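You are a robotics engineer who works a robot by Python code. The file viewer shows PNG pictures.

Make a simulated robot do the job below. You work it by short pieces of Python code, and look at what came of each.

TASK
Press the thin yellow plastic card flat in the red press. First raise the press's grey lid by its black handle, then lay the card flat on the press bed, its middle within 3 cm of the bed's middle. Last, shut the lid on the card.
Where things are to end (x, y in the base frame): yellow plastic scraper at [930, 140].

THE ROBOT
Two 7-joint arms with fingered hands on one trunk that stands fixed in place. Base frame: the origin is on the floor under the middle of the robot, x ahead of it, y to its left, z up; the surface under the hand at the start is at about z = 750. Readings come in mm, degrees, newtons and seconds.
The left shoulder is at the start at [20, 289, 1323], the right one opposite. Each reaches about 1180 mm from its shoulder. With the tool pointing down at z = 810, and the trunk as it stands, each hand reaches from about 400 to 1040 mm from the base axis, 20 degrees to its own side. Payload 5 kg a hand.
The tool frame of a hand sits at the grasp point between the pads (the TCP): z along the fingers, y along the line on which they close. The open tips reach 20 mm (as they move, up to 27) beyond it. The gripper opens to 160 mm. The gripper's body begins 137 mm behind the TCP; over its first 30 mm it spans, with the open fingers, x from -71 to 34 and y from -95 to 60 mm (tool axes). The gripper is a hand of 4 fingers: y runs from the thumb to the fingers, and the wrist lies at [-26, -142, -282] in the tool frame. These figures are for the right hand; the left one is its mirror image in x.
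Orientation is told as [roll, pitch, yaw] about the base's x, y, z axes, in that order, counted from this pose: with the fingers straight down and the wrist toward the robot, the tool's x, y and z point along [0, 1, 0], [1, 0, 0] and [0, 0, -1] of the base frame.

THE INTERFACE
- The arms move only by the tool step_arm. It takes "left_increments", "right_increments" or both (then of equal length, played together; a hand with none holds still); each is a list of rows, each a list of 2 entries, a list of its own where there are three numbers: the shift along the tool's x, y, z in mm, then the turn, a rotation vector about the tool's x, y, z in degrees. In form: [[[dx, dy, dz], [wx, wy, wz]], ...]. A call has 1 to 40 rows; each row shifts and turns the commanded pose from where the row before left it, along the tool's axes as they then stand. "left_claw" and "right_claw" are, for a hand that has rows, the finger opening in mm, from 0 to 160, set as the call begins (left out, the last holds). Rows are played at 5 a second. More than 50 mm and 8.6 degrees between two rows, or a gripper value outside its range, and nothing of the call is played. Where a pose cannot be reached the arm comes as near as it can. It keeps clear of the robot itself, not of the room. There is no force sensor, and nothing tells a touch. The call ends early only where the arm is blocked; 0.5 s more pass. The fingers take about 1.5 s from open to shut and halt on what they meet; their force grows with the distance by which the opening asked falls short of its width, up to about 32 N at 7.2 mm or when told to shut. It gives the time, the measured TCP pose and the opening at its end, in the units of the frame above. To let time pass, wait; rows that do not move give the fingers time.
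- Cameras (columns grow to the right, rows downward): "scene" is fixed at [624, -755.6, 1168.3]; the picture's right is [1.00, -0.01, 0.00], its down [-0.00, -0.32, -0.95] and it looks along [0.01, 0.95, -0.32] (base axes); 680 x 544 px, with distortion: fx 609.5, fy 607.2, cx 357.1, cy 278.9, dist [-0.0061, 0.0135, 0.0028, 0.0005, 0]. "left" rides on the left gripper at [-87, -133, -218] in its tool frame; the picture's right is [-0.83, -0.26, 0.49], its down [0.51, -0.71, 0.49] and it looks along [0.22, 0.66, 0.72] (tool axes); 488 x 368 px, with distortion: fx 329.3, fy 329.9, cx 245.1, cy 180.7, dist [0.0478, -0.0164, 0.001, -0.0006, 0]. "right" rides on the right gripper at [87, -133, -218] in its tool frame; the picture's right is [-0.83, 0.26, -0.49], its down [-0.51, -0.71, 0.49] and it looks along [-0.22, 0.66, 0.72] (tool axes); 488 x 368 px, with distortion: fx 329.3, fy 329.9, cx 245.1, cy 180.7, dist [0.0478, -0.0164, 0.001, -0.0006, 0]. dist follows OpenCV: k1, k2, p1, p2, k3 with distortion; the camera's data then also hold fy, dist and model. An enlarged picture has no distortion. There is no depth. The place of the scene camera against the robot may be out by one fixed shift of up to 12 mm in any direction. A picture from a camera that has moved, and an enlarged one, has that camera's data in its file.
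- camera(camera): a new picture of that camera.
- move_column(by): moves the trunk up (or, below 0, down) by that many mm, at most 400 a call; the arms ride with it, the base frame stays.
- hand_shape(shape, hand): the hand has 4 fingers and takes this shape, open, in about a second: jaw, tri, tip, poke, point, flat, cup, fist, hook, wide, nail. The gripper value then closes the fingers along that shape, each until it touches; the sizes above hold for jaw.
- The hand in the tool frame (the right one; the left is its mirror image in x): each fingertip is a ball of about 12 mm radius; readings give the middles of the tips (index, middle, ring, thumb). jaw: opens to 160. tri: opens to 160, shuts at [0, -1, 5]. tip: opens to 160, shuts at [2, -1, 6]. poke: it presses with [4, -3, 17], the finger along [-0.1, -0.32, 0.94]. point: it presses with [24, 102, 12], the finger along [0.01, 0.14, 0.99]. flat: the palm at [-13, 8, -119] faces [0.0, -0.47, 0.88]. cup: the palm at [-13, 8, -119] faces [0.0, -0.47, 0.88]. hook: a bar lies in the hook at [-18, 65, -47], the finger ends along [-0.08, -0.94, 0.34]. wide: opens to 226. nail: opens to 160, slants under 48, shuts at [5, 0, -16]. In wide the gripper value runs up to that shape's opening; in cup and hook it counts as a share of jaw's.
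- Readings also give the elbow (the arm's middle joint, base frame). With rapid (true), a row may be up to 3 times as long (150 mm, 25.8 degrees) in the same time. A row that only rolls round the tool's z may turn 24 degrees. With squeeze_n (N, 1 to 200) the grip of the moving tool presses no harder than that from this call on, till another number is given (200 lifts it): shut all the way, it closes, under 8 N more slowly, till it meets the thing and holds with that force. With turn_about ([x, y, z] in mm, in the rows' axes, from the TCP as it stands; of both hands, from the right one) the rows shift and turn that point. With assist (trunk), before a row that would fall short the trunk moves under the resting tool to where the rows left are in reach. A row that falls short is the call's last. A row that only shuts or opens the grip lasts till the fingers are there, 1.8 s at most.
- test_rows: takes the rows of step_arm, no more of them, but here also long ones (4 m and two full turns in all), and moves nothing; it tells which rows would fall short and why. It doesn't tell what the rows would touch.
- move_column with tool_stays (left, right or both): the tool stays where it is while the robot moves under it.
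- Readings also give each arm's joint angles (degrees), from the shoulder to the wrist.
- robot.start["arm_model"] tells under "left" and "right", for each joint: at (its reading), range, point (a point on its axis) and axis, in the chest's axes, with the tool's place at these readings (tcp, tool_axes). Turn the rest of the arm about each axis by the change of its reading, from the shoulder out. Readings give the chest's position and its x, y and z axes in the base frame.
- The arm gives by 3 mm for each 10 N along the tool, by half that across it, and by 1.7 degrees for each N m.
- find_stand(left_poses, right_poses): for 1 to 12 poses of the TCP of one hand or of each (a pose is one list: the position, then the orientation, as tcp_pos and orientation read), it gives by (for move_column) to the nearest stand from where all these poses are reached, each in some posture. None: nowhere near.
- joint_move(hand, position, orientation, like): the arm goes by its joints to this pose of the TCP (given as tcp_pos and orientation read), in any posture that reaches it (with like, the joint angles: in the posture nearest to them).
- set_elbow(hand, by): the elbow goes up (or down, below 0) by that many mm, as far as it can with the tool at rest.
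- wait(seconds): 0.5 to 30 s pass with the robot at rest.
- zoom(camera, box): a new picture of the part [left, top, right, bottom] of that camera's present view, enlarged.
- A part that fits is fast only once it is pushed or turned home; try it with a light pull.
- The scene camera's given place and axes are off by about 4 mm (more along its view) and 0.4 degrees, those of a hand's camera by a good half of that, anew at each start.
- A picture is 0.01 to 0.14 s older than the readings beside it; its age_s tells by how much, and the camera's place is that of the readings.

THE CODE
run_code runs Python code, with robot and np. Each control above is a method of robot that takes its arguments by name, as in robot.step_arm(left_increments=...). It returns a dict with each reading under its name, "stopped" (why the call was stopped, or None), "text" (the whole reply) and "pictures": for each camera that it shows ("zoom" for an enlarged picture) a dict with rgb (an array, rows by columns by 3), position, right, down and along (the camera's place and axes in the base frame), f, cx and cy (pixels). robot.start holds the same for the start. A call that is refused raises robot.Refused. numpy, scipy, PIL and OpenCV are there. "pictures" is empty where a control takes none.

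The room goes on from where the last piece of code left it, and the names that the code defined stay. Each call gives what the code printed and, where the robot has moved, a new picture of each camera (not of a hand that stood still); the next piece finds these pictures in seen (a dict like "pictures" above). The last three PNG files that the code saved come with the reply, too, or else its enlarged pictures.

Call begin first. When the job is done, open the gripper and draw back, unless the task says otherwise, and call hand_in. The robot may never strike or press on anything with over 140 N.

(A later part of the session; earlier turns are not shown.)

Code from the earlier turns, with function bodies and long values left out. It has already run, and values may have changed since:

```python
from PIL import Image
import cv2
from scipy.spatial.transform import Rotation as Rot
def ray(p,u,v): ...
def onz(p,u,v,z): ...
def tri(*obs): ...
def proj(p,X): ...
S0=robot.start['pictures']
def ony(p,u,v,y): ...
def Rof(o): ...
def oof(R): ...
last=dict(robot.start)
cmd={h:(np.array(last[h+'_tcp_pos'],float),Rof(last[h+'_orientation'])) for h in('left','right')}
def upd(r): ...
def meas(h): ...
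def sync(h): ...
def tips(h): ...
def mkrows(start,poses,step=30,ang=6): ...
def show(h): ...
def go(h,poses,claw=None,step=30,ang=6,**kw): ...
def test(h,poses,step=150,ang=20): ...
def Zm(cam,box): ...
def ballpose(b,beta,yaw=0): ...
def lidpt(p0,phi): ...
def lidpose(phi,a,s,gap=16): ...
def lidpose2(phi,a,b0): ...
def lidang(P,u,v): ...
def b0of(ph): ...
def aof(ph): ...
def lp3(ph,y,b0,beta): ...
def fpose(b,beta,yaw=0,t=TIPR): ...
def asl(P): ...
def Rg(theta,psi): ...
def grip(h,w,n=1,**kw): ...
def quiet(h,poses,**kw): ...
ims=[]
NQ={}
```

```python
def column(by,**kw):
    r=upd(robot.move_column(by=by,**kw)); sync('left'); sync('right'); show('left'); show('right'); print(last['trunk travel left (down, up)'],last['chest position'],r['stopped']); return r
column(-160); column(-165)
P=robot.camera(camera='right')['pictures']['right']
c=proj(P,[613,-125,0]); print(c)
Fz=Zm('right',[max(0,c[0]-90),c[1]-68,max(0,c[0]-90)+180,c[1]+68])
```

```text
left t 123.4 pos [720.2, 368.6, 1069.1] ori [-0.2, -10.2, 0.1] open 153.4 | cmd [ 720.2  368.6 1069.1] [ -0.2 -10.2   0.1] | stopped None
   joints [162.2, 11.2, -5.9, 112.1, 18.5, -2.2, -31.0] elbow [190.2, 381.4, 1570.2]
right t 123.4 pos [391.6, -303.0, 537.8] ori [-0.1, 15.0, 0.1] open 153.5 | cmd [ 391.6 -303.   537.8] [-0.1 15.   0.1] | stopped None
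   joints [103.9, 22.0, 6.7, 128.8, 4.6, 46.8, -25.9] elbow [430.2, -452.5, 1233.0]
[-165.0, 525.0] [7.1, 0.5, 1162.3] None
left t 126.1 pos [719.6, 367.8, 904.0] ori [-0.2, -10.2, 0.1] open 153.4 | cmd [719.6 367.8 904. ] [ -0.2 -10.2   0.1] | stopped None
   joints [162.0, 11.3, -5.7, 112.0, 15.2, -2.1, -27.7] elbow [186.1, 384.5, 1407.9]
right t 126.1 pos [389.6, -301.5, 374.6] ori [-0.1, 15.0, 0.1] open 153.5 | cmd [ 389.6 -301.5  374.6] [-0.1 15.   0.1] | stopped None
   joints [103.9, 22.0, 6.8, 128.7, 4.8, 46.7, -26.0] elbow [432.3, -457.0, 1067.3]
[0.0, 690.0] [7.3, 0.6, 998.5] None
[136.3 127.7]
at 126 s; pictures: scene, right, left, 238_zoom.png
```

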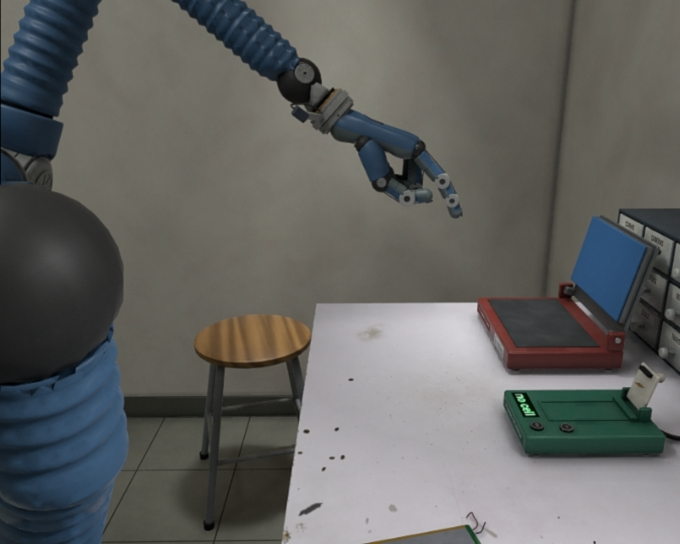

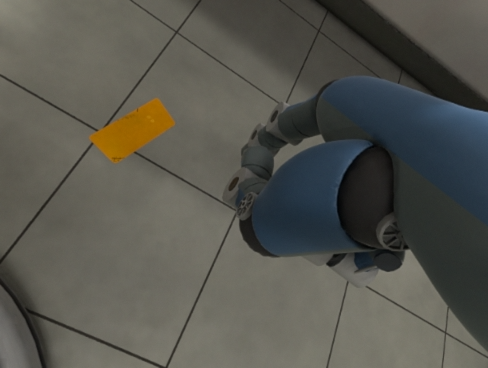

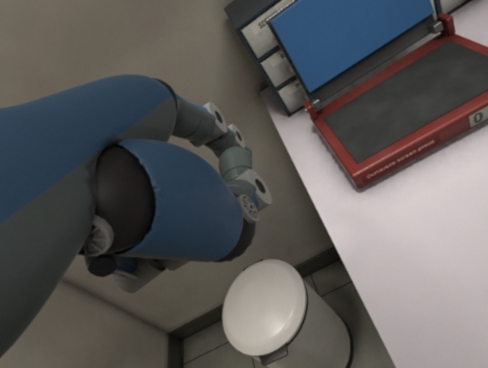

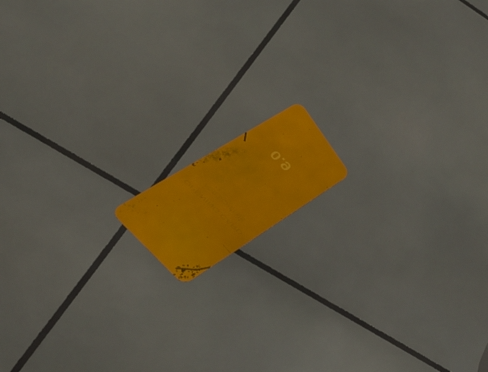

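```python
def cardmask(P):
    hsv=cv2.cvtColor(np.ascontiguousarray(P['rgb']).astype(np.uint8),cv2.COLOR_RGB2HSV)
    m=((hsv[...,0]>10)&(hsv[...,0]<30)&(hsv[...,1]>150)&(hsv[...,2]>45)).astype(np.uint8)
    m=cv2.morphologyEx(m,cv2.MORPH_OPEN,np.ones((2,2),np.uint8),anchor=(0,0)) if False else m
    return m
def cardfit(P,z=1,verbose=True):
    m=cardmask(P); cs,_=cv2.findContours(m,cv2.RETR_EXTERNAL,cv2.CHAIN_APPROX_NONE)
    c=max(cs,key=cv2.contourArea)[:,0,:]
    pts=np.array([onz(P,float(u),float(v),z)[:2] for u,v in c],np.float32)
    (cx,cy),(w,h),a=cv2.minAreaRect(pts)
    if w<h: w,h,a=h,w,a+90
    a=(a+90)%180-90
    if verbose: print('card centre %.1f %.1f  size %.1f x %.1f  axis %.1f'%(cx,cy,w,h,a))
    return np.array([cx,cy]),w,h,a,pts
cc,w,h,a,pts=cardfit(Fz)
TP=np.array(last['right_fingertips'][0])
u=np.array([np.cos(np.radians(a)),np.sin(np.radians(a))])
p0=cc-55*u; print(p0)
for beta,yaw in ((0,15),(-5,15),(0,30),(5,15)):
    print(beta,yaw); test('right',[fpose([500,-200,150],beta,yaw,TP),fpose([*p0,60],beta,yaw,TP),fpose([*p0,8],beta,yaw,TP),fpose([*(p0-130*u),8],beta,yaw,TP)])
```

```text
card centre 609.2 -126.3  size 161.2 x 69.2  axis -21.4
[ 558.  -106.3]
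0 15
right hand would fall short: row 5 (row 5: the arm would meet the robot's body; short by 126.0 mm and 0.0 degrees; no clear posture reaches the last pose from here; it does with the tool turned by [-8.0, 29.0, 0.0] degrees about the base axes; with assist the robot looks for a place from which the rows are in reach)
right fingertips at the last pose, as now bent (base frame): [[438.0, -59.0, 8.0], [341.0, -127.0, 98.0], [345.0, -155.0, 107.0], [387.0, -66.0, 50.0]]
-5 15
right hand would fall short: row 5 (row 5: the arm would meet the robot's body; short by 107.0 mm and 0.0 degrees; no clear posture reaches the last pose from here; it does with the tool turned by [-4.0, 14.0, 0.0] degrees about the base axes; with assist the robot looks for a place from which the rows are in reach)
right fingertips at the last pose, as now bent (base frame): [[438.0, -59.0, 8.0], [349.0, -125.0, 107.0], [354.0, -153.0, 116.0], [390.0, -66.0, 54.0]]
0 30
right hand would fall short: row 5 (row 5: the arm would meet the robot's body; short by 90.0 mm and 0.0 degrees; no clear posture reaches the last pose from here; it does with the tool turned by [-15.0, 26.0, 0.0] degrees about the base axes; with assist the robot looks for a place from which the rows are in reach)
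right fingertips at the last pose, as now bent (base frame): [[439.0, -59.0, 8.0], [362.0, -150.0, 98.0], [373.0, -176.0, 107.0], [390.0, -80.0, 50.0]]
5 15
right hand would fall short: row 3, 4, 5 (row 3: the arm would meet the robot's body; short by 7.0 mm and 0.0 degrees; no clear posture reaches the last pose from here; it does with the tool turned by [15.0, 26.0, 2.0] degrees about the base axes; with assist the robot looks for a place from which the rows are in reach)
right fingertips at the last pose, as now bent (base frame): [[438.0, -59.0, 8.0], [334.0, -129.0, 88.0], [337.0, -157.0, 96.0], [383.0, -67.0, 45.0]]
at 126 s; pictures: scene
```

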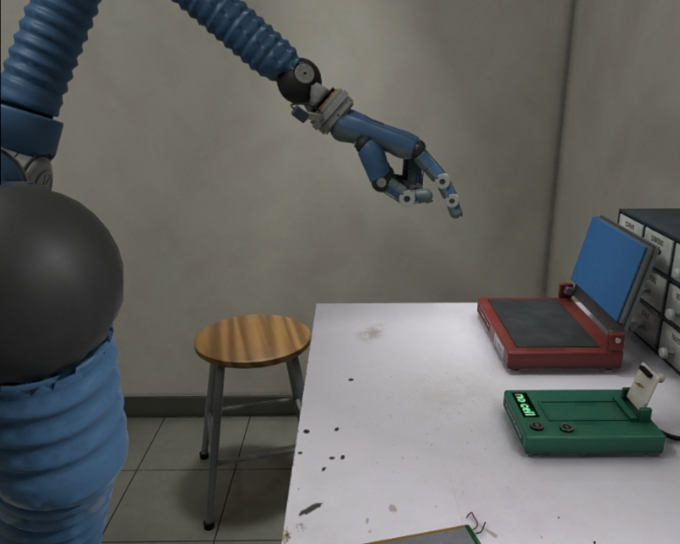

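```python
def ok(h,poses):
    rows,end=mkrows(cmd[h],poses,150,20)
    t=robot.test_rows(**{h+'_increments':rows})['text']
    return 'every row' in t, t
for yaw in (0,30,60,90):
    print('yaw',yaw)
    for y in (-100,-160,-220,-280,-340):
        s=''
        for x in (380,420,460,500,540,580):
            o,t=ok('right',[([x,y,150],[0,0,yaw]),([x,y,-8],[0,0,yaw])])
            s+=' ok ' if o else (' B  ' if 'body' in t else ' -  ')
        print(y,s)
```

```text
yaw 0
-100  B   B   B   ok  ok  ok 
-160  B   B   ok  ok  ok  ok 
-220  B   B   ok  ok  ok  ok 
-280  B   ok  ok  ok  ok  ok 
-340  ok  ok  ok  ok  ok  ok 
yaw 30
-100  B   B   B   ok  ok  ok 
-160  B   B   ok  ok  ok  ok 
-220  B   ok  ok  ok  ok  ok 
-280  ok  ok  ok  ok  ok  ok 
-340  ok  ok  ok  ok  ok  ok 
yaw 60
-100  B   ok  ok  ok  -   -  
-160  ok  ok  ok  ok  ok  -  
-220  ok  ok  ok  ok  -   -  
-280  ok  ok  ok  ok  -   -  
-340  ok  ok  ok  ok  -   -  
yaw 90
-100  ok  ok  ok  -   -   -  
-160  ok  ok  ok  -   -   -  
-220  ok  ok  ok  -   -   -  
-280  ok  ok  -   -   -   -  
-340  ok  ok  -   -   -   -
at 126 s; pictures: scene
```

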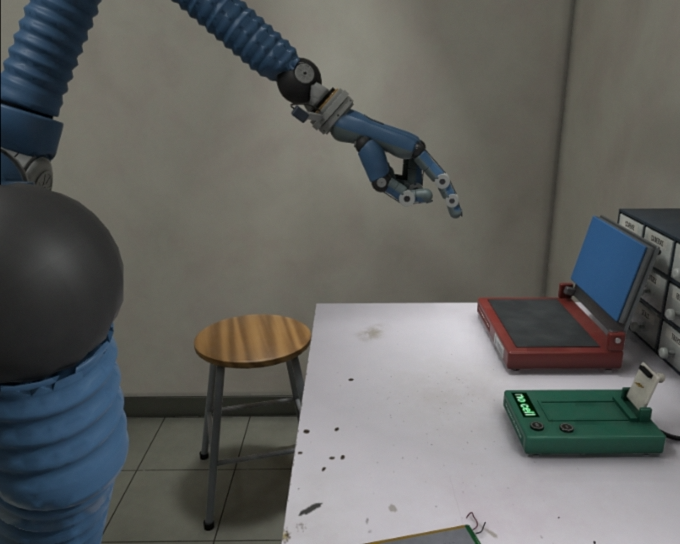

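```python
p0=cc+15*u; print(p0)
pl=[fpose([520,-220,200],0,40,TP),fpose([*p0,60],3,40,TP)]
print(ok('right',pl+[fpose([*p0,5],3,40,TP),fpose([490,-190,5],3,40,TP)])[1])
go('right',pl[:1],step=25); go('right',pl[1:],step=15); print(tips('right')[0])
P=robot.camera(camera='right')['pictures']['right']; c=proj(P,[*p0,0]); print(c)
Fz=Zm('right',[c[0]-100,c[1]-75,c[0]+100,c[1]+75]); cardfit(Fz);
```

```text
[ 623.2 -131.8]
every row is in reach
right fingertips at the last pose, as now bent (base frame): [[492.0, -190.0, 5.0], [428.0, -296.0, 88.0], [444.0, -320.0, 97.0], [446.0, -220.0, 44.0]]
right t 129.2 pos [459.9, -304.7, 199.5] ori [0.5, 0.0, 39.8] open 153.5 | cmd [ 458.7 -303.2  200. ] [ 0.  0. 40.] | stopped None
   joints [78.7, 28.3, 12.3, 94.7, -48.4, 39.1, -26.0] elbow [403.6, -495.4, 888.1]
right t 132.6 pos [563.4, -215.5, 52.8] ori [0.5, -2.8, 39.7] open 153.5 | cmd [ 562.  -214.8   54.7] [-0. -3. 40.] | stopped None
   joints [56.8, 14.4, 23.1, 53.4, -61.8, 28.0, -3.3] elbow [368.4, -389.7, 733.3]
[ 625.  -132.8   57.9]
[223.  182.2]
card centre 591.3 -121.4  size 126.4 x 68.7  axis -21.2
at 133 s; pictures: scene, right, 370_zoom.png
```

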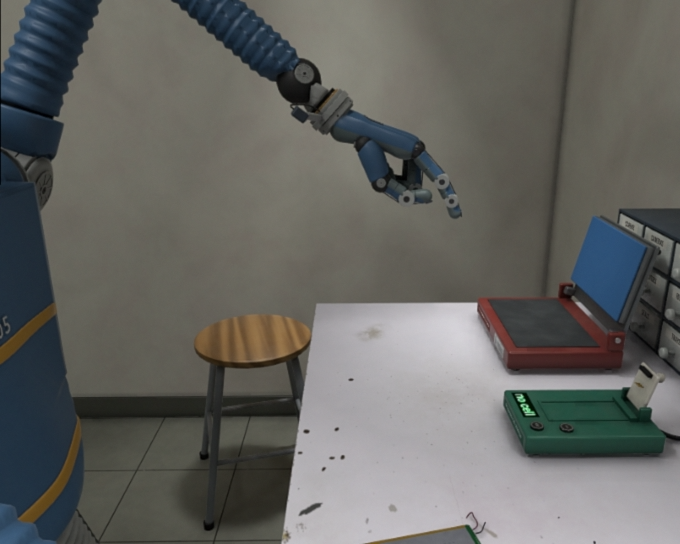

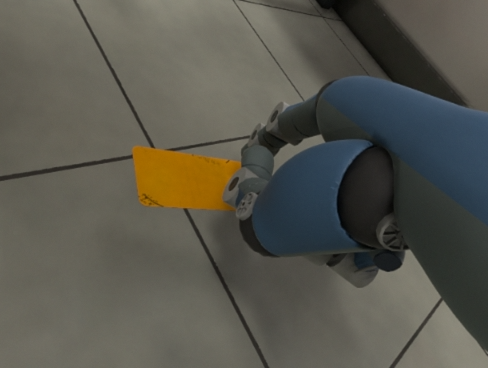

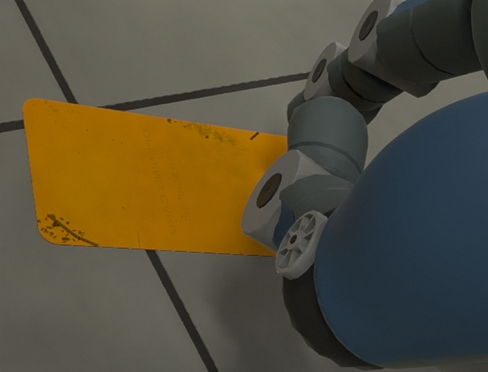

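```python
for z in (30,20,17,14,12,10,8):
    r=quiet('right',[fpose([*p0,z],3,40,TP)],step=6,ang=3)
    print(z,'tip',tips('right')[0],'dTCP',meas('right')[0]-cmd['right'][0],last['right_orientation'],last['right_fingertips'][0])
P=robot.camera(camera='right')['pictures']['right']; c=proj(P,[*p0,0]); print(c)
Fz=Zm('right',[c[0]-120,c[1]-75,c[0]+80,c[1]+75]); cardfit(Fz);
```

```text
30 tip [ 625.6 -131.5   30.2] dTCP [2.  0.6 0.3] [0.3, -2.9, 39.7] [24.3, 100.4, 0.0]
20 tip [ 625.9 -131.2   19.5] dTCP [ 2.4  0.8 -0.5] [0.2, -3.0, 39.8] [24.3, 100.4, 0.0]
17 tip [ 624.2 -130.7   17.5] dTCP [0.7 1.3 0.5] [0.2, -3.0, 39.8] [24.3, 100.4, 0.0]
14 tip [ 624.1 -131.9   13.8] dTCP [ 0.3  0.3 -0.1] [0.3, -2.9, 39.6] [24.3, 100.4, 0.0]
12 tip [ 624.8 -131.1   11.2] dTCP [ 1.2  1.  -0.8] [0.2, -3.0, 39.7] [24.3, 100.4, 0.0]
10 tip [ 624.5 -132.5   11.1] dTCP [ 1.1 -0.5  0.5] [0.3, -3.3, 39.8] [24.3, 100.4, 0.0]
8 tip [ 625.3 -131.1   10.5] dTCP [1.9 0.9 1.5] [0.3, -3.5, 39.8] [24.3, 100.4, 0.0]
[244.8 160. ]
card centre 584.2 -116.5  size 110.2 x 68.8  axis -20.7
at 139 s; pictures: scene, right, 380_zoom.png
```

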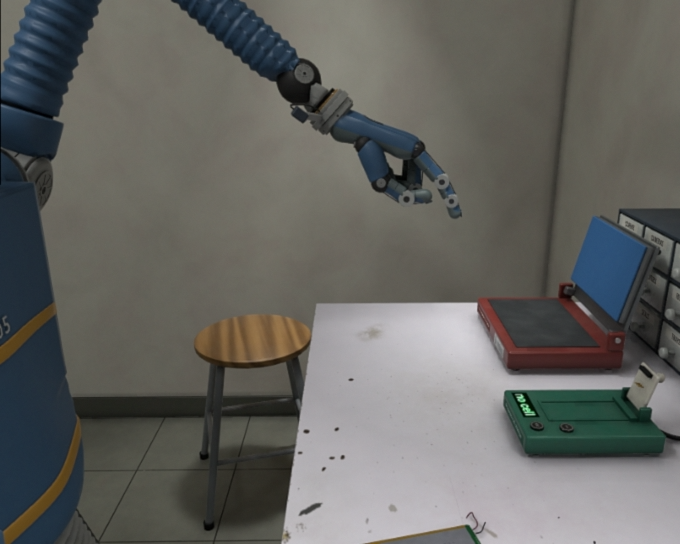

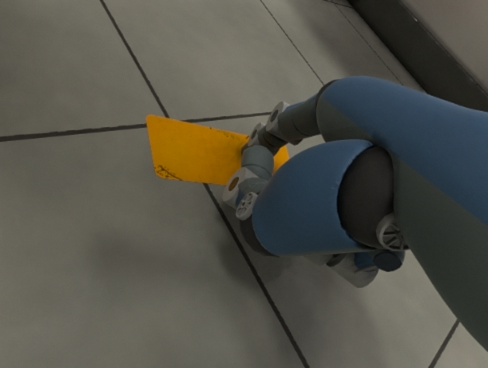

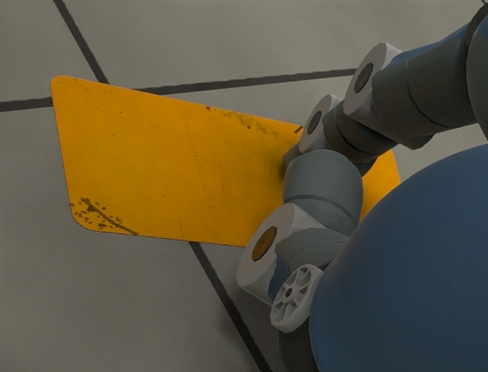

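```python
def cardfit(P,z=1,verbose=True):
    m=cardmask(P); cs,_=cv2.findContours(m,cv2.RETR_EXTERNAL,cv2.CHAIN_APPROX_NONE)
    cs=sorted(cs,key=cv2.contourArea,reverse=True); 
    c=np.vstack([k[:,0,:] for k in cs[:3] if cv2.contourArea(k)>0.03*cv2.contourArea(cs[0])])
    pts=np.array([onz(P,float(u_),float(v_),z)[:2] for u_,v_ in c],np.float32)
    (cx,cy),(w,h),a=cv2.minAreaRect(pts)
    if w<h: w,h,a=h,w,a+90
    a=(a+90)%180-90
    if verbose: print('card centre %.1f %.1f  size %.1f x %.1f  axis %.1f'%(cx,cy,w,h,a))
    return np.array([cx,cy]),w,h,a,pts
cardfit(Fz)
tgt=np.array([497.,-185.]); d=(tgt-p0)/np.linalg.norm(tgt-p0)
r=quiet('right',[fpose([*p0,7],3,40,TP),fpose([*(p0+45*d),7],3,40,TP)],step=4,ang=3)
print('tip',tips('right')[0],'dTCP',meas('right')[0]-cmd['right'][0],last['right_orientation'],last['right_fingertips'][0])
Fz=Zm('right',[110,70,330,235]); cardfit(Fz);
```

```text
card centre 607.1 -125.1  size 159.1 x 68.8  axis -20.7
tip [ 585.6 -150.1   11.5] dTCP [4.1 1.3 2.6] [0.4, -3.9, 39.4] [23.8, 98.7, -0.3]
card centre 566.1 -142.2  size 159.4 x 68.7  axis -21.2
at 142 s; pictures: scene, right, 383_zoom.png
```

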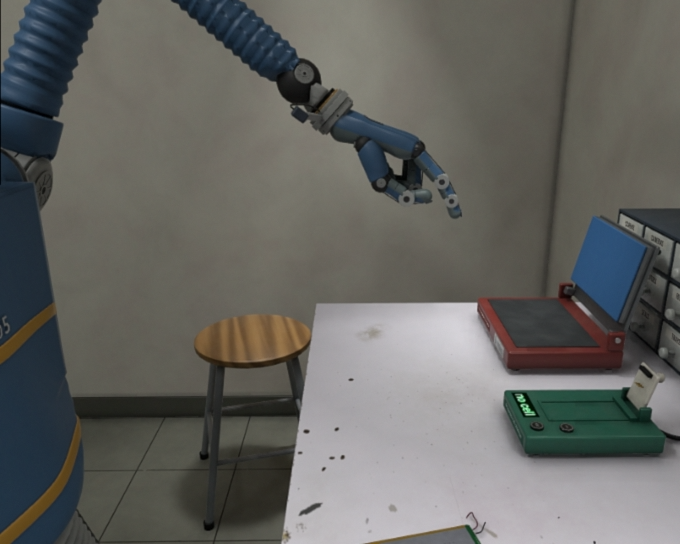

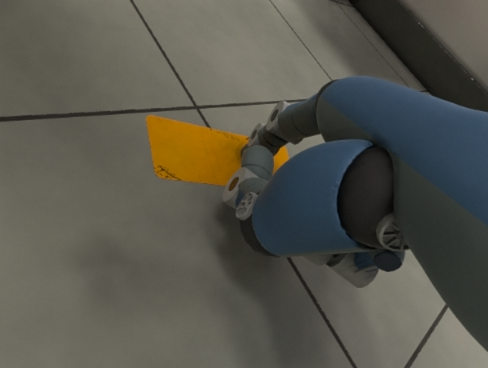

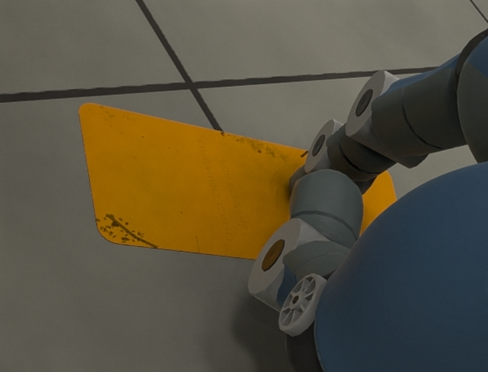

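```python
pl=[fpose([495,-235,7.5],3,20,TP)]
print(ok('right',pl)[1])
r=quiet('right',pl,step=4,ang=3)
print('tip',tips('right')[0],'dTCP',meas('right')[0]-cmd['right'][0],last['right_orientation'],last['right_fingertips'][0])
Fz=Zm('right',[110,70,330,235]); cardfit(Fz);
```

```text
every row is in reach
right fingertips at the last pose, as now bent (base frame): [[495.0, -236.0, 7.0], [400.0, -314.0, 91.0], [406.0, -341.0, 100.0], [443.0, -248.0, 46.0]]
tip [ 495.5 -236.6   11.6] dTCP [1.4 0.7 1.6] [0.4, -3.9, 19.9] [22.6, 98.9, -0.9]
card centre 478.8 -225.6  size 158.8 x 67.8  axis -33.0
at 149 s; pictures: scene, right, 387_zoom.png
```

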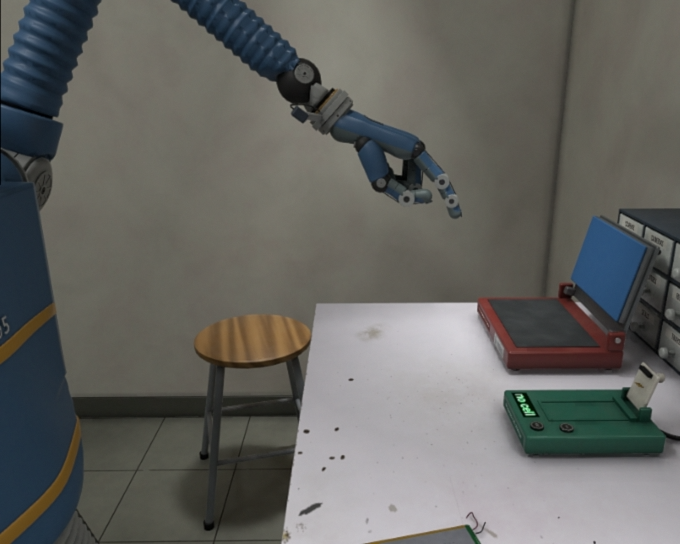

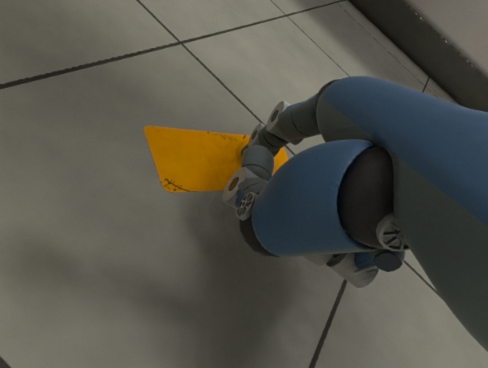

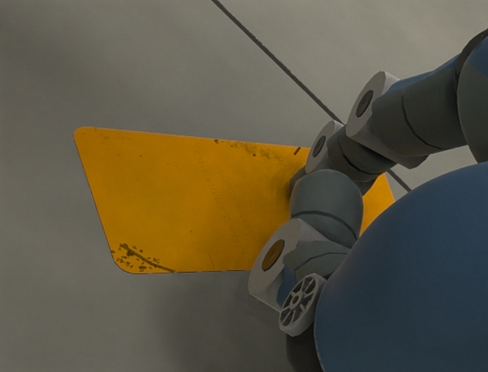

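```python
pl=[fpose([478,-285,8],3,5,TP)]
o,t=ok('right',pl); print(t)
if o: r=quiet('right',pl,step=4,ang=3); b=[478,-285]; yw=5
else: b=[495,-235]; yw=20
Fz=Zm('right',[110,70,330,235]); cardfit(Fz)
r=quiet('right',[fpose([*b,16],3,yw,TP)],step=2); r=quiet('right',[fpose([*b,90],0,yw,TP)],step=15)
r=go('right',[([470,-300,120],[0,0,45])],step=20)
upd(robot.hand_shape(shape='nail',hand='right')); grip('right',75); sync('right')
P=robot.camera(camera='right')['pictures']['right']; cardfit(P);
```

```text
every row is in reach
right fingertips at the last pose, as now bent (base frame): [[478.0, -286.0, 7.0], [367.0, -336.0, 91.0], [366.0, -364.0, 99.0], [425.0, -284.0, 46.0]]
card centre 463.0 -269.0  size 157.4 x 67.4  axis -41.6
right t 158.0 pos [470.7, -300.3, 116.6] ori [0.2, 0.1, 44.8] open 153.8 | cmd [ 470. -300.  120.] [ 0.  0. 45.] | stopped None
   joints [65.6, 30.8, 25.3, 78.3, -62.1, 29.0, -22.8] elbow [364.3, -503.8, 809.1]
t 160.8 open 73.5 [[0.6, 49.6, 6.1], [-16.0, -6.4, -73.3], [-45.0, -11.2, -87.5], [-0.4, -51.5, 5.1]] pos [471.0, -299.8, 116.8] None
card centre 461.6 -270.0  size 158.6 x 67.5  axis -42.4
at 161 s; pictures: scene, right, 391_zoom.png
```

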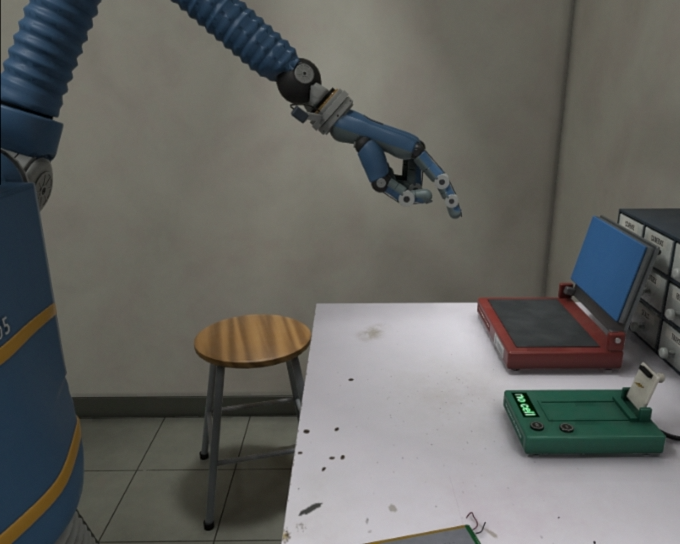

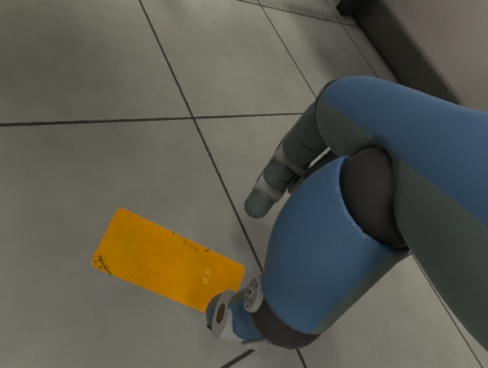

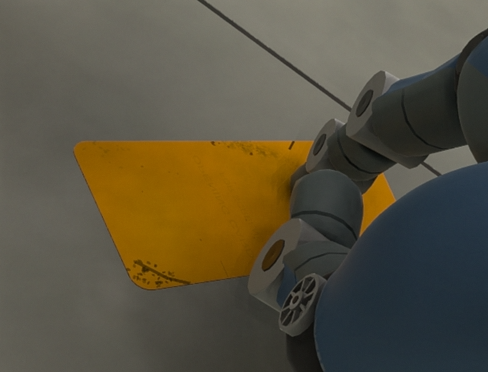

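```python
Fz=Zm('right',[70,180,290,345]); cc,w,h,a,pts=cardfit(Fz)
YAW=a+90
NM=np.array([2.5,0,0])
def npose(xy,z,yaw=None,pitch=0,roll=0):
    R=Rot.from_euler('z',YAW if yaw is None else yaw,degrees=True).as_matrix()@Rof([roll,pitch,0]); return (np.array([xy[0],xy[1],z])-R@NM,R)
grip('right',60); upd(robot.wait(seconds=0.5))
go('right',[npose(cc,60)],step=15); sync('right'); go('right',[npose(cc,25)],step=8)
print(last['right_fingertips'],tips('right')[[0,3]])
Fz=Zm('right',[130,140,330,340]); cardfit(Fz);
```

```text
card centre 461.8 -270.3  size 159.0 x 67.7  axis -42.3
t 162.0 open 60.5 [[2.0, 41.9, -4.3], [-16.0, -6.4, -73.3], [-45.5, -11.3, -86.1], [1.6, -44.2, -5.8]] pos [471.0, -299.8, 116.8] None
right t 164.1 pos [464.8, -271.6, 61.4] ori [0.0, 0.1, 47.8] open 60.0 | cmd [ 463.6 -272.    60. ] [ 0.   0.  47.7] | stopped None
   joints [58.2, 25.0, 26.6, 67.4, -67.5, 28.8, -17.0] elbow [353.8, -461.9, 753.7]
right t 165.6 pos [462.1, -272.2, 24.1] ori [0.0, 0.1, 47.8] open 60.0 | cmd [ 463.6 -272.    25. ] [ 0.   0.  47.7] | stopped None
   joints [52.9, 21.8, 26.4, 58.1, -72.8, 29.2, -9.0] elbow [338.9, -442.5, 720.0]
[[2.0, 41.9, -4.3], [-16.0, -6.4, -73.3], [-45.5, -11.3, -86.1], [1.6, -44.2, -5.8]] [[ 488.8 -239.8   28.3]
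 [ 431.2 -303.9   30. ]]
card centre 450.9 -259.5  size 131.6 x 67.6  axis -41.8
at 166 s; pictures: scene, right, 399_zoom.png, 404_zoom.png
```

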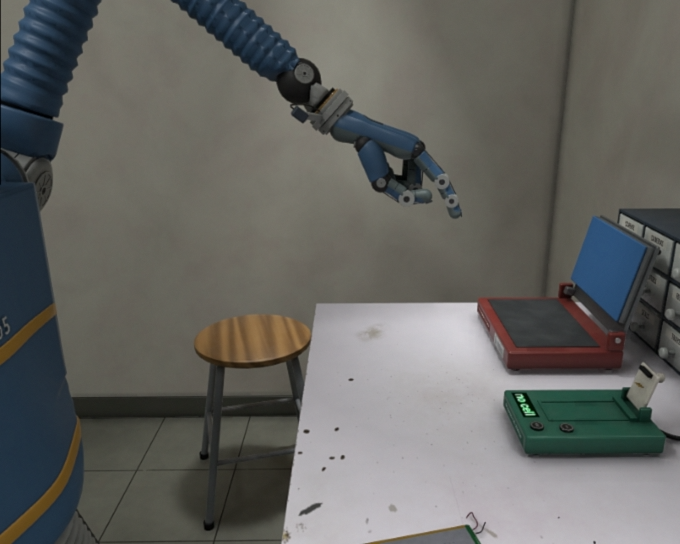

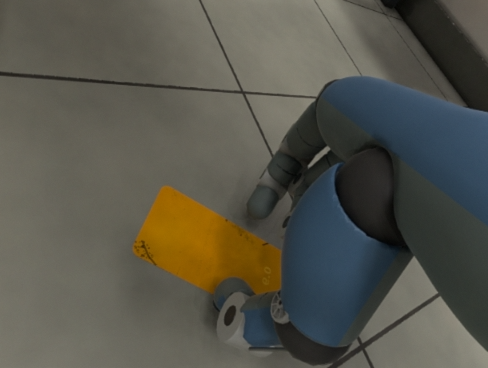

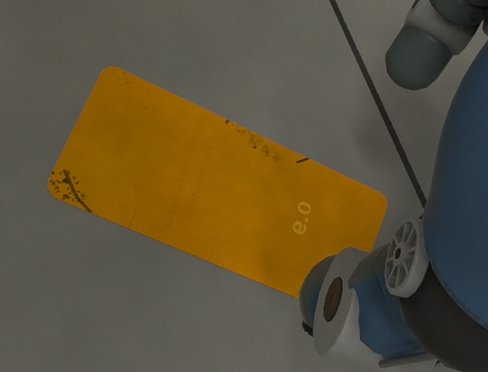

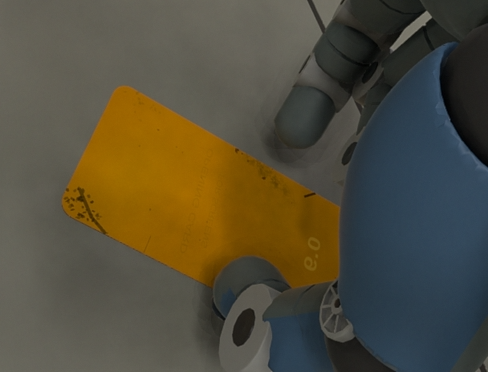

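```python
def cardtool(P,h='right',z=1):
    cc_,w_,h_,a_,pts=cardfit(P,z,False); p,R=meas(h)
    q=(np.c_[pts,np.full(len(pts),z)]-p)@R
    sel=q[(np.abs(q[:,0]-40)<20)] if h=='right' else q[(np.abs(q[:,0]+40)<20)]
    print('card in tool: x %.1f..%.1f  y %.1f..%.1f  z %.1f  axis %.1f'%(q[:,0].min(),q[:,0].max(),np.median(sel[sel[:,1]<0,1]),np.median(sel[sel[:,1]>0,1]),q[:,2].mean(),a_))
cardtool(Fz)
for z in (15,11,9,7,5,3):
    r=quiet('right',[npose(cc,z)],step=5)
    print(z,'dTCP',meas('right')[0]-cmd['right'][0],last['right_orientation'],last['right_fingertips'][0],last['right_fingertips'][3],last['right_opening'])
Fz=Zm('right',[130,140,330,340]); cardtool(Fz)
Fy=Zm('right',[200,180,320,330])
```

```text
card in tool: x -49.0..82.7  y -31.9..35.2  z 23.1  axis -41.8
15 dTCP [-0.   0.9  0.9] [0.0, 0.2, 47.9] [2.0, 41.9, -4.3] [1.6, -44.2, -5.8] 60.0
11 dTCP [-0.  -0.   0.3] [0.0, 0.1, 47.9] [2.0, 41.9, -4.3] [1.6, -44.2, -5.8] 60.0
9 dTCP [ 0.4 -0.5  2.2] [-0.1, 0.1, 47.9] [2.0, 41.9, -4.3] [1.6, -44.2, -5.8] 60.0
7 dTCP [ 0.4 -0.7  3.9] [-0.1, 0.1, 47.9] [1.8, 41.9, -5.0] [1.6, -44.2, -5.8] 59.6
5 dTCP [ 0.5 -0.7  5.7] [-0.2, 0.3, 47.9] [1.8, 41.9, -5.0] [1.8, -44.3, -6.5] 59.5
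3 dTCP [ 0.7 -0.5  7.8] [0.1, 0.2, 47.9] [1.8, 41.9, -5.0] [2.2, -43.8, -5.7] 59.5
card in tool: x -41.5..82.2  y -32.6..34.2  z 9.8  axis -42.0
at 170 s; pictures: scene, right, 412_zoom.png, 413_zoom.png
```

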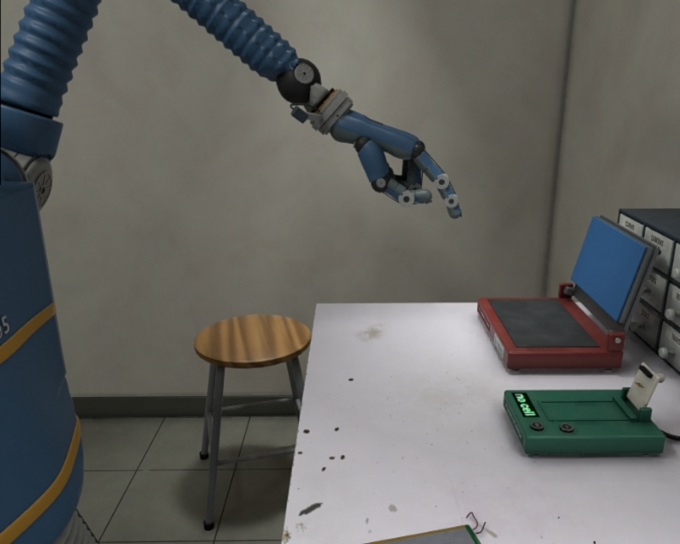

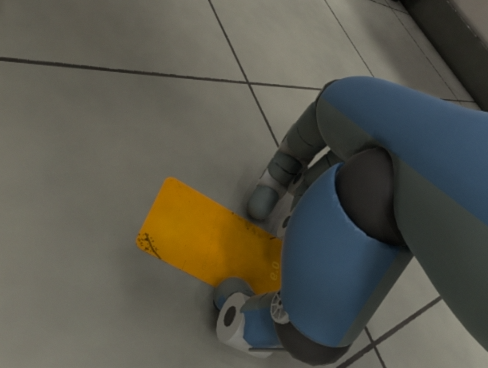

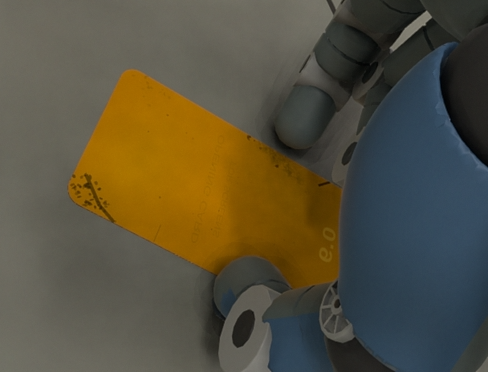

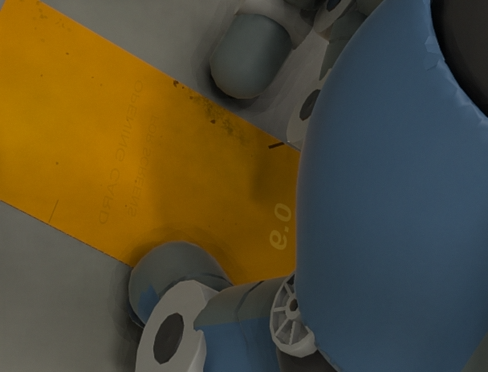

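```python
rows,end=mkrows(cmd['right'],[npose(cc,0)],1.5)
rows+= [[[0,0,0],[0,0,0]]]*8
r=upd(robot.step_arm(right_increments=rows,right_claw=0,squeeze_n=6)); cmd['right']=end; show('right'); print(last['right_fingertips'])
Fz=Zm('right',[130,140,330,340]); cardtool(Fz)
Fy=Zm('right',[200,180,320,330])
```

```text
right t 172.3 pos [463.5, -271.7, -0.1] ori [-0.1, -0.2, 47.8] open 23.4 | cmd [ 463.6 -272.     0. ] [ 0.   0.  47.7] | stopped None
   joints [48.4, 19.6, 27.1, 50.0, -78.5, 29.3, -1.8] elbow [320.4, -424.4, 691.6]
[[8.2, 9.3, -16.2], [-16.3, -6.1, -79.6], [-44.7, -11.3, -92.5], [2.8, -31.7, -18.2]]
card in tool: x -24.2..83.9  y -25.8..41.2  z -1.1  axis -40.4
at 173 s; pictures: scene, right, 416_zoom.png, 417_zoom.png
```

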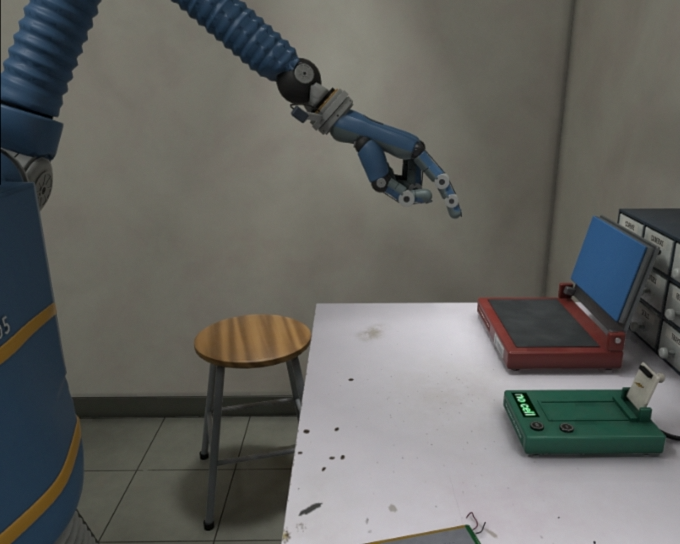

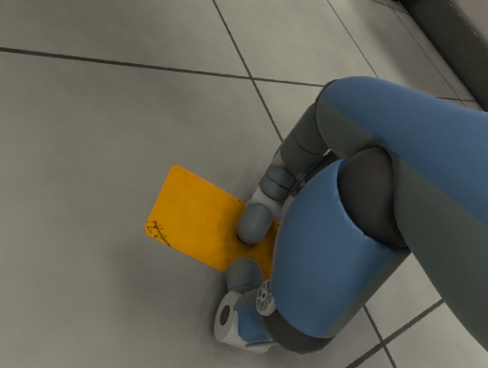

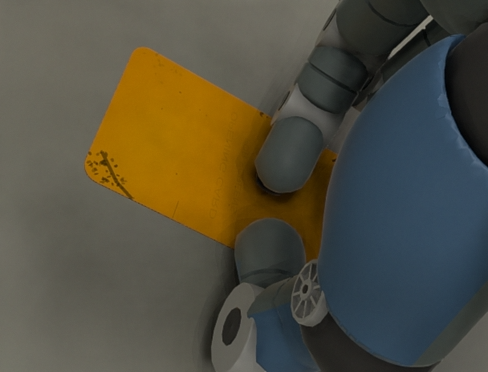

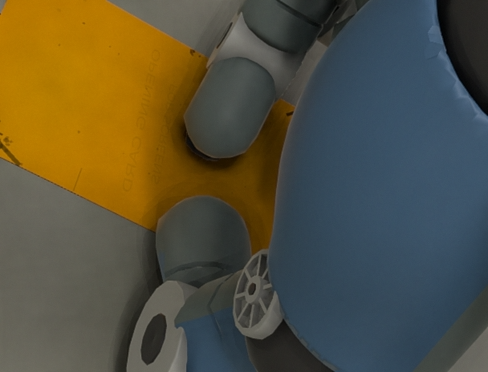

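```python
Fa=Zm('right',[130,140,330,340])
r=go('right',[npose(cc,8)],step=2); print(last['right_fingertips'])
Fz=Zm('right',[130,140,330,340]); cardtool(Fz); cardfit(Fa); cardfit(Fz)
Fy=Zm('right',[200,220,290,330])
```

```text
right t 176.1 pos [463.0, -270.3, 8.4] ori [-0.1, -0.2, 47.8] open 19.9 | cmd [ 463.6 -272.     8. ] [ 0.   0.  47.7] | stopped None
   joints [49.8, 20.6, 27.4, 52.8, -76.7, 29.2, -4.7] elbow [321.7, -429.5, 701.5]
[[8.3, 5.0, -17.1], [-14.3, -4.8, -90.8], [-45.2, -7.9, -102.5], [3.2, -33.8, -17.0]]
card in tool: x -29.4..82.5  y -27.5..39.0  z 7.4  axis -40.4
card centre 447.2 -246.0  size 107.3 x 67.5  axis -40.3
card centre 447.7 -247.9  size 110.6 x 67.2  axis -40.4
at 176 s; pictures: scene, right, 419_zoom.png, 421_zoom.png, 422_zoom.png
```

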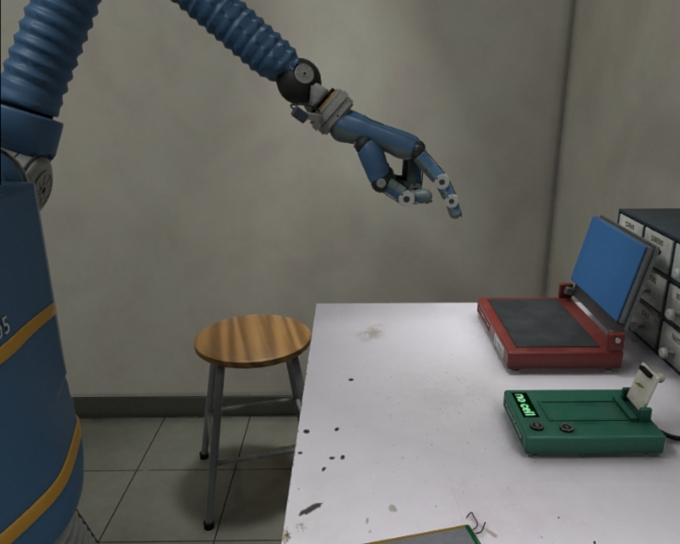

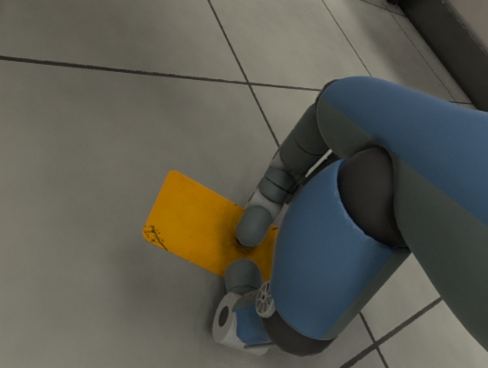

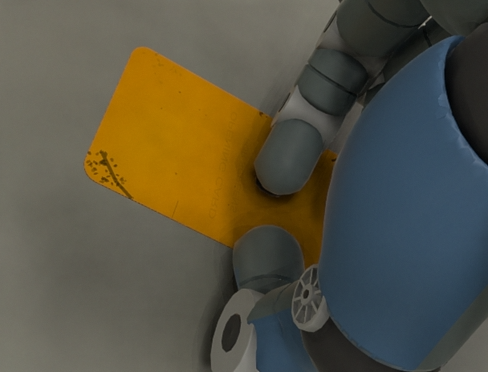

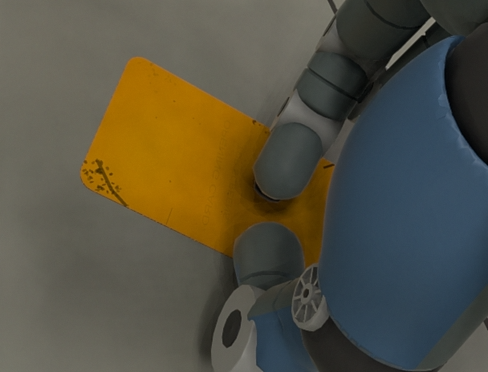

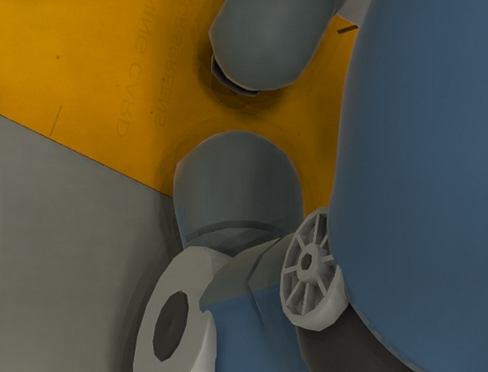

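```python
quiet('right',[npose(cc,40)],step=10)
grip('right',70,squeeze_n=200); grip('right',57); upd(robot.wait(seconds=1.0)); print(last['right_fingertips'],last['right_opening'])
def refit(P,z=1,side=1):
    # long edges and the near (+x tool) end give the middle, even if the far end is hidden
    c_,w_,h_,a_,pts=cardfit(P,z,False)
    u_=np.array([np.cos(np.radians(a_)),np.sin(np.radians(a_))]); ex=meas('right')[1][:2,0]
    if u_@ex<0: u_=-u_
    mid=c_+u_*(w_/2-79.3); print('refit',mid,'axis %.1f width %.1f seen %.0f'%(a_,h_,w_)); return mid,a_
Fz=Zm('right',[110,150,330,350]); cc,a=refit(Fz); YAW=a+90
quiet('right',[npose(cc,18)],step=8); Fz=Zm('right',[130,140,330,340]); cardtool(Fz); show('right')
```

```text
t 180.9 open 70.9 [[0.0, 46.8, 5.2], [-16.3, -5.5, -74.0], [-44.8, -11.3, -87.8], [-0.4, -48.0, 3.7]] pos [464.0, -271.7, 41.5] None
t 181.8 open 57.6 [[2.4, 41.3, -7.0], [-16.3, -5.5, -74.0], [-44.8, -11.3, -87.8], [1.0, -42.3, -8.9]] pos [464.0, -271.9, 41.5] None
[[2.4, 41.3, -7.0], [-16.3, -5.5, -74.0], [-44.8, -11.3, -87.8], [1.2, -42.6, -8.7]] 57.0
refit [ 466.3 -262.7] axis -40.3 width 67.6 seen 137
card in tool: x -43.1..81.3  y -33.0..34.1  z 16.8  axis -39.8
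right t 184.0 pos [469.6, -264.5, 17.8] ori [0.0, -0.2, 49.9] open 57.0 | cmd [ 468.2 -264.3   18. ] [ 0.   0.  49.7] | stopped None
   joints [51.7, 20.1, 26.0, 54.3, -77.9, 28.9, -4.0] elbow [339.1, -428.4, 710.1]
at 184 s; pictures: scene, right, 428_zoom.png, 430_zoom.png
```

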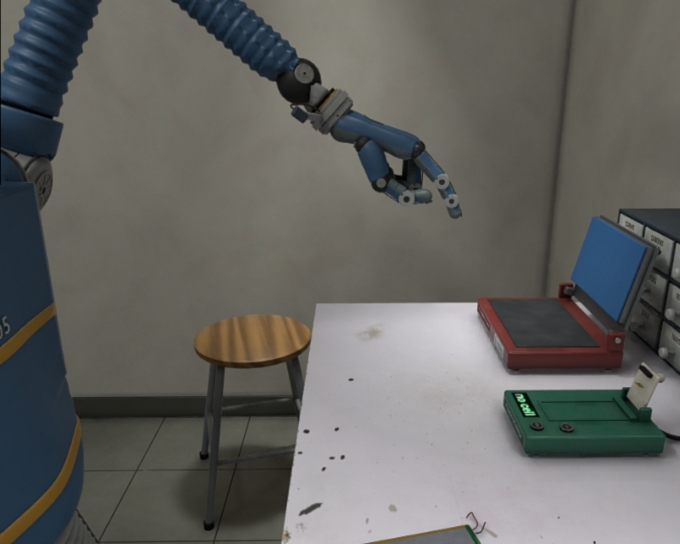

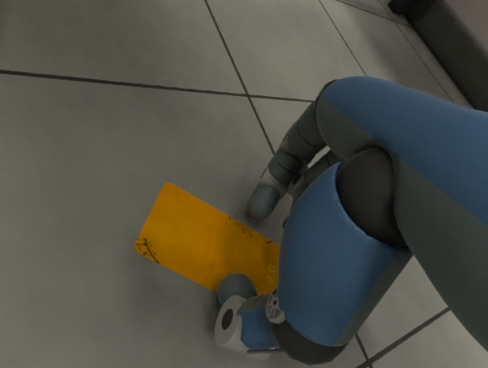

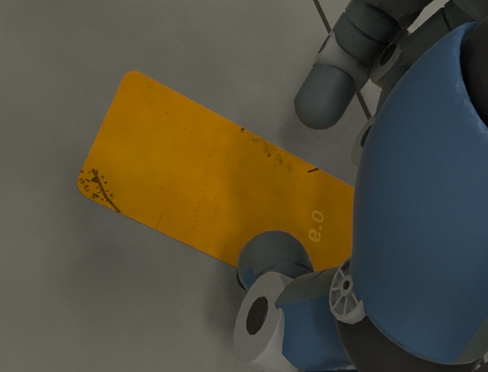

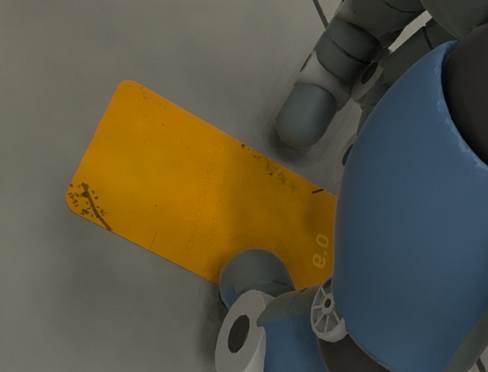

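```python
CL=np.array([-87,-133,-218.]); Lr=np.array([-0.8347,-0.2602,0.4854]); Ld=np.array([0.5059,-0.7106,0.4891]); La=np.array([0.2177,0.6538,0.7247])
T=np.array([467,-263,5.]); SH=np.array([20,289,998.])
box=np.array([[x,y,z] for x in(-39,80) for y in(-83,67) for z in(-206,-17)]+[[26,-142,-282]],float)
cands=[]
for az in range(85,136,10):
 for dist in (330,380,430,500):
  for cz in (110,140,170,200,240):
   C=T+np.array([dist*np.cos(np.radians(az)),dist*np.sin(np.radians(az)),0]); C[2]=cz
   dw=(T-C)/np.linalg.norm(T-C)
   for (uu,vv) in ((330,180),(420,180),(420,80),(420,290),(320,60),(200,40)):
    dt=La+Lr*(uu-245)/329+Ld*(vv-181)/329; dt/=np.linalg.norm(dt)
    Rb=Rot.align_vectors([dw],[dt])[0]
    for roll in range(0,360,15):
        R=(Rot.from_rotvec(dw*np.radians(roll))*Rb).as_matrix(); p=C-R@CL
        W=p+R@np.array([26,-142,-282.]); B_=p+box@R.T
        if np.linalg.norm(W-SH)>835 or B_[:,2].min()<50: continue
        if min(np.hypot(*W[:2])-50,np.hypot(B_[:,0],B_[:,1]).min(),np.hypot(*C[:2])-25)<340: continue
        if np.hypot(*(B_[:,:2]-[490,-235]).T).min()<150: continue
        dep=np.degrees(np.arcsin(-dw[2]))
        ax=R@np.array([0,0.612,0.791]); fa=(W-SH)/np.linalg.norm(W-SH); bend=np.degrees(np.arccos(ax@fa))
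        if bend>100: continue
        cands.append((dep+0.3*abs(az-139)+0.01*dist+0.05*bend,az,dist,cz,uu,vv,p,oof(R),W,bend))
cands.sort(key=lambda c:c[0]); print(len(cands))
n=0
for c in cands[:60:3]:
    t=robot.find_stand(left_poses=[list(map(float,c[6]))+list(map(float,c[7]))])['text']
    print(round(c[0],1),c[1:6],c[6],c[7],c[8],round(c[9]),t)
```

```text
145
33.2 (105, 500, 140, 320, 60) [539.5  44.  107.9] [ 50.6 -15.9 -97.7] [365.6 260.3 260.6] 58 by: 0.0
36.1 (105, 500, 170, 320, 60) [539.5  48.8 118. ] [ 46.5 -14.  -95.7] [372.7 256.  290.1] 54 by: 0.0
36.8 (95, 500, 140, 320, 60) [557.1   4.2 179.9] [  77.6   -0.8 -120.2] [395.8 263.6 264. ] 70 by: None
37.7 (105, 430, 170, 320, 60) [556.9 -12.7  98.8] [ 42.3 -12.6 -93.6] [398.4 185.5 288.4] 45 by: 0.0
38.4 (95, 500, 170, 200, 40) [597.3  47.   85.1] [  52.5    9.5 -109.1] [436.4 217.5 298.3] 40 by: 0.0
39.0 (105, 500, 200, 320, 60) [538.6  55.8 126.5] [ 41.8 -12.5 -93.3] [381.2 252.9 318.2] 49 by: 0.0
39.4 (95, 500, 170, 320, 60) [588.8  24.2 139. ] [  54.1  -10.9 -110.1] [448.3 261.4 295. ] 59 by: None
39.8 (105, 500, 200, 330, 180) [484.2   6.9 123.2] [ 22.7 -30.5 -94.9] [422.  272.8 283.9] 66 by: 0.0
40.1 (105, 430, 200, 200, 40) [557.8   5.5  98.1] [  51.3   15.7 -100. ] [371.5 123.1 325.8] 24 by: 0.0
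40.2 (105, 500, 200, 420, 180) [509.   11.8 190.3] [  40.   -36.7 -100.6] [397.  290.1 292.2] 75 by: 0.0
40.9 (105, 430, 200, 320, 60) [554.   -1.4 100.7] [ 35.4 -11.1 -89.6] [410.5 184.1 313.7] 40 by: 0.0
41.3 (95, 500, 200, 200, 40) [588.6  63.1  73.9] [  40.5    7.8 -106.8] [463.6 215.  322.2] 36 by: 0.0
41.6 (95, 500, 200, 200, 40) [596.1  34.  149.8] [  66.7   19.4 -111.6] [397.6 208.2 324.7] 41 by: 0.0
41.7 (105, 500, 240, 200, 40) [536.6  79.1 124.4] [ 47.1  14.7 -99.2] [363.4 192.  364.5] 26 by: 0.0
42.2 (95, 500, 200, 320, 60) [592.6  36.1 132.5] [  44.   -11.7 -104.6] [467.7 258.8 320.1] 54 by: 0.0
42.5 (105, 500, 240, 320, 60) [522.   83.3  98.3] [ 19.8 -12.8 -79.2] [415.  265.9 334. ] 43 by: 0.0
42.6 (95, 500, 200, 320, 60) [567.6   7.1 201.1] [  69.     0.9 -118.2] [409.7 250.4 328.5] 61 by: 0.0
42.9 (105, 500, 240, 420, 80) [544.3  93.2 121.6] [ 12.8 -25.2 -64.8] [405.2 301.9 315.3] 51 by: 0.0
43.1 (105, 500, 240, 420, 80) [551.7  75.7 161.7] [ 27.8 -26.1 -77.7] [394.2 289.7 334.2] 55 by: 0.0
43.3 (95, 430, 200, 200, 40) [602.6 -13.   95.1] [  50.3   15.3 -109.8] [442.7 134.1 325.7] 28 by: 0.0
at 184 s; pictures: scene
```

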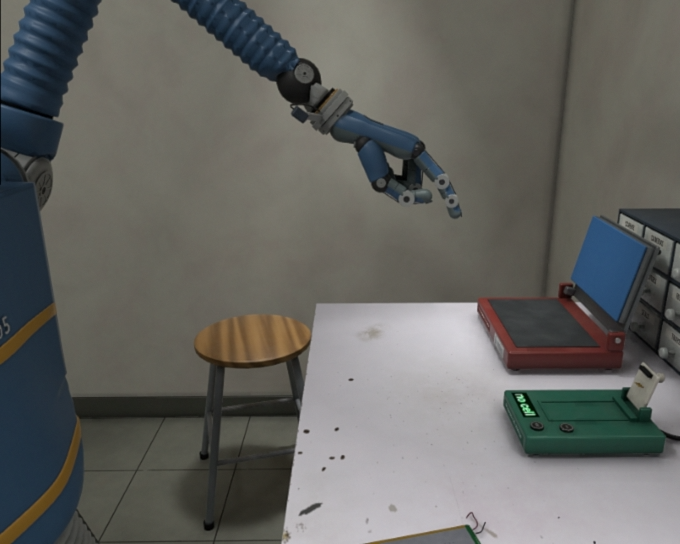

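```python
print('stool feet',onz(S0['scene'],209,528,0),onz(S0['scene'],204,458,0))
sync('left')
pl=[([560,330,900],[0,5,0]),([400,300,860],[0,20,0]),([390,300,600],[0,15,0]),([400,280,400],[0,10,-20]),([450,180,220],[20,0,-60]),([535,50,112],[50.6,-15.9,-97.7])]
print(ok('left',pl)[1])
go('left',pl[:3],step=25)
```

```text
stool feet [236.1 593.3   0. ] [150.3 909.7   0. ]
left hand would fall short: row 5, 6, 7 (row 5: joint 4 at its end (1 is at the shoulder); short by 11.0 mm and 1.0 degrees; another posture of the arm reaches the last pose; with assist the robot looks for a place from which the rows are in reach)
left fingertips at the last pose, as now bent (base frame): [[506.0, -46.0, 121.0], [480.0, 90.0, 176.0], [493.0, 99.0, 201.0], [477.0, 14.0, 129.0]]
left t 191.3 pos [399.6, 301.2, 729.2] ori [0.1, 18.0, 0.1] open 153.4 | cmd [390. 300. 600.] [ 0. 15.  0.] | stopped None
   joints [148.9, 61.2, 32.8, 144.3, -96.4, -63.4, 75.4] elbow [166.5, 673.0, 1183.4]
at 191 s; pictures: scene, left
```

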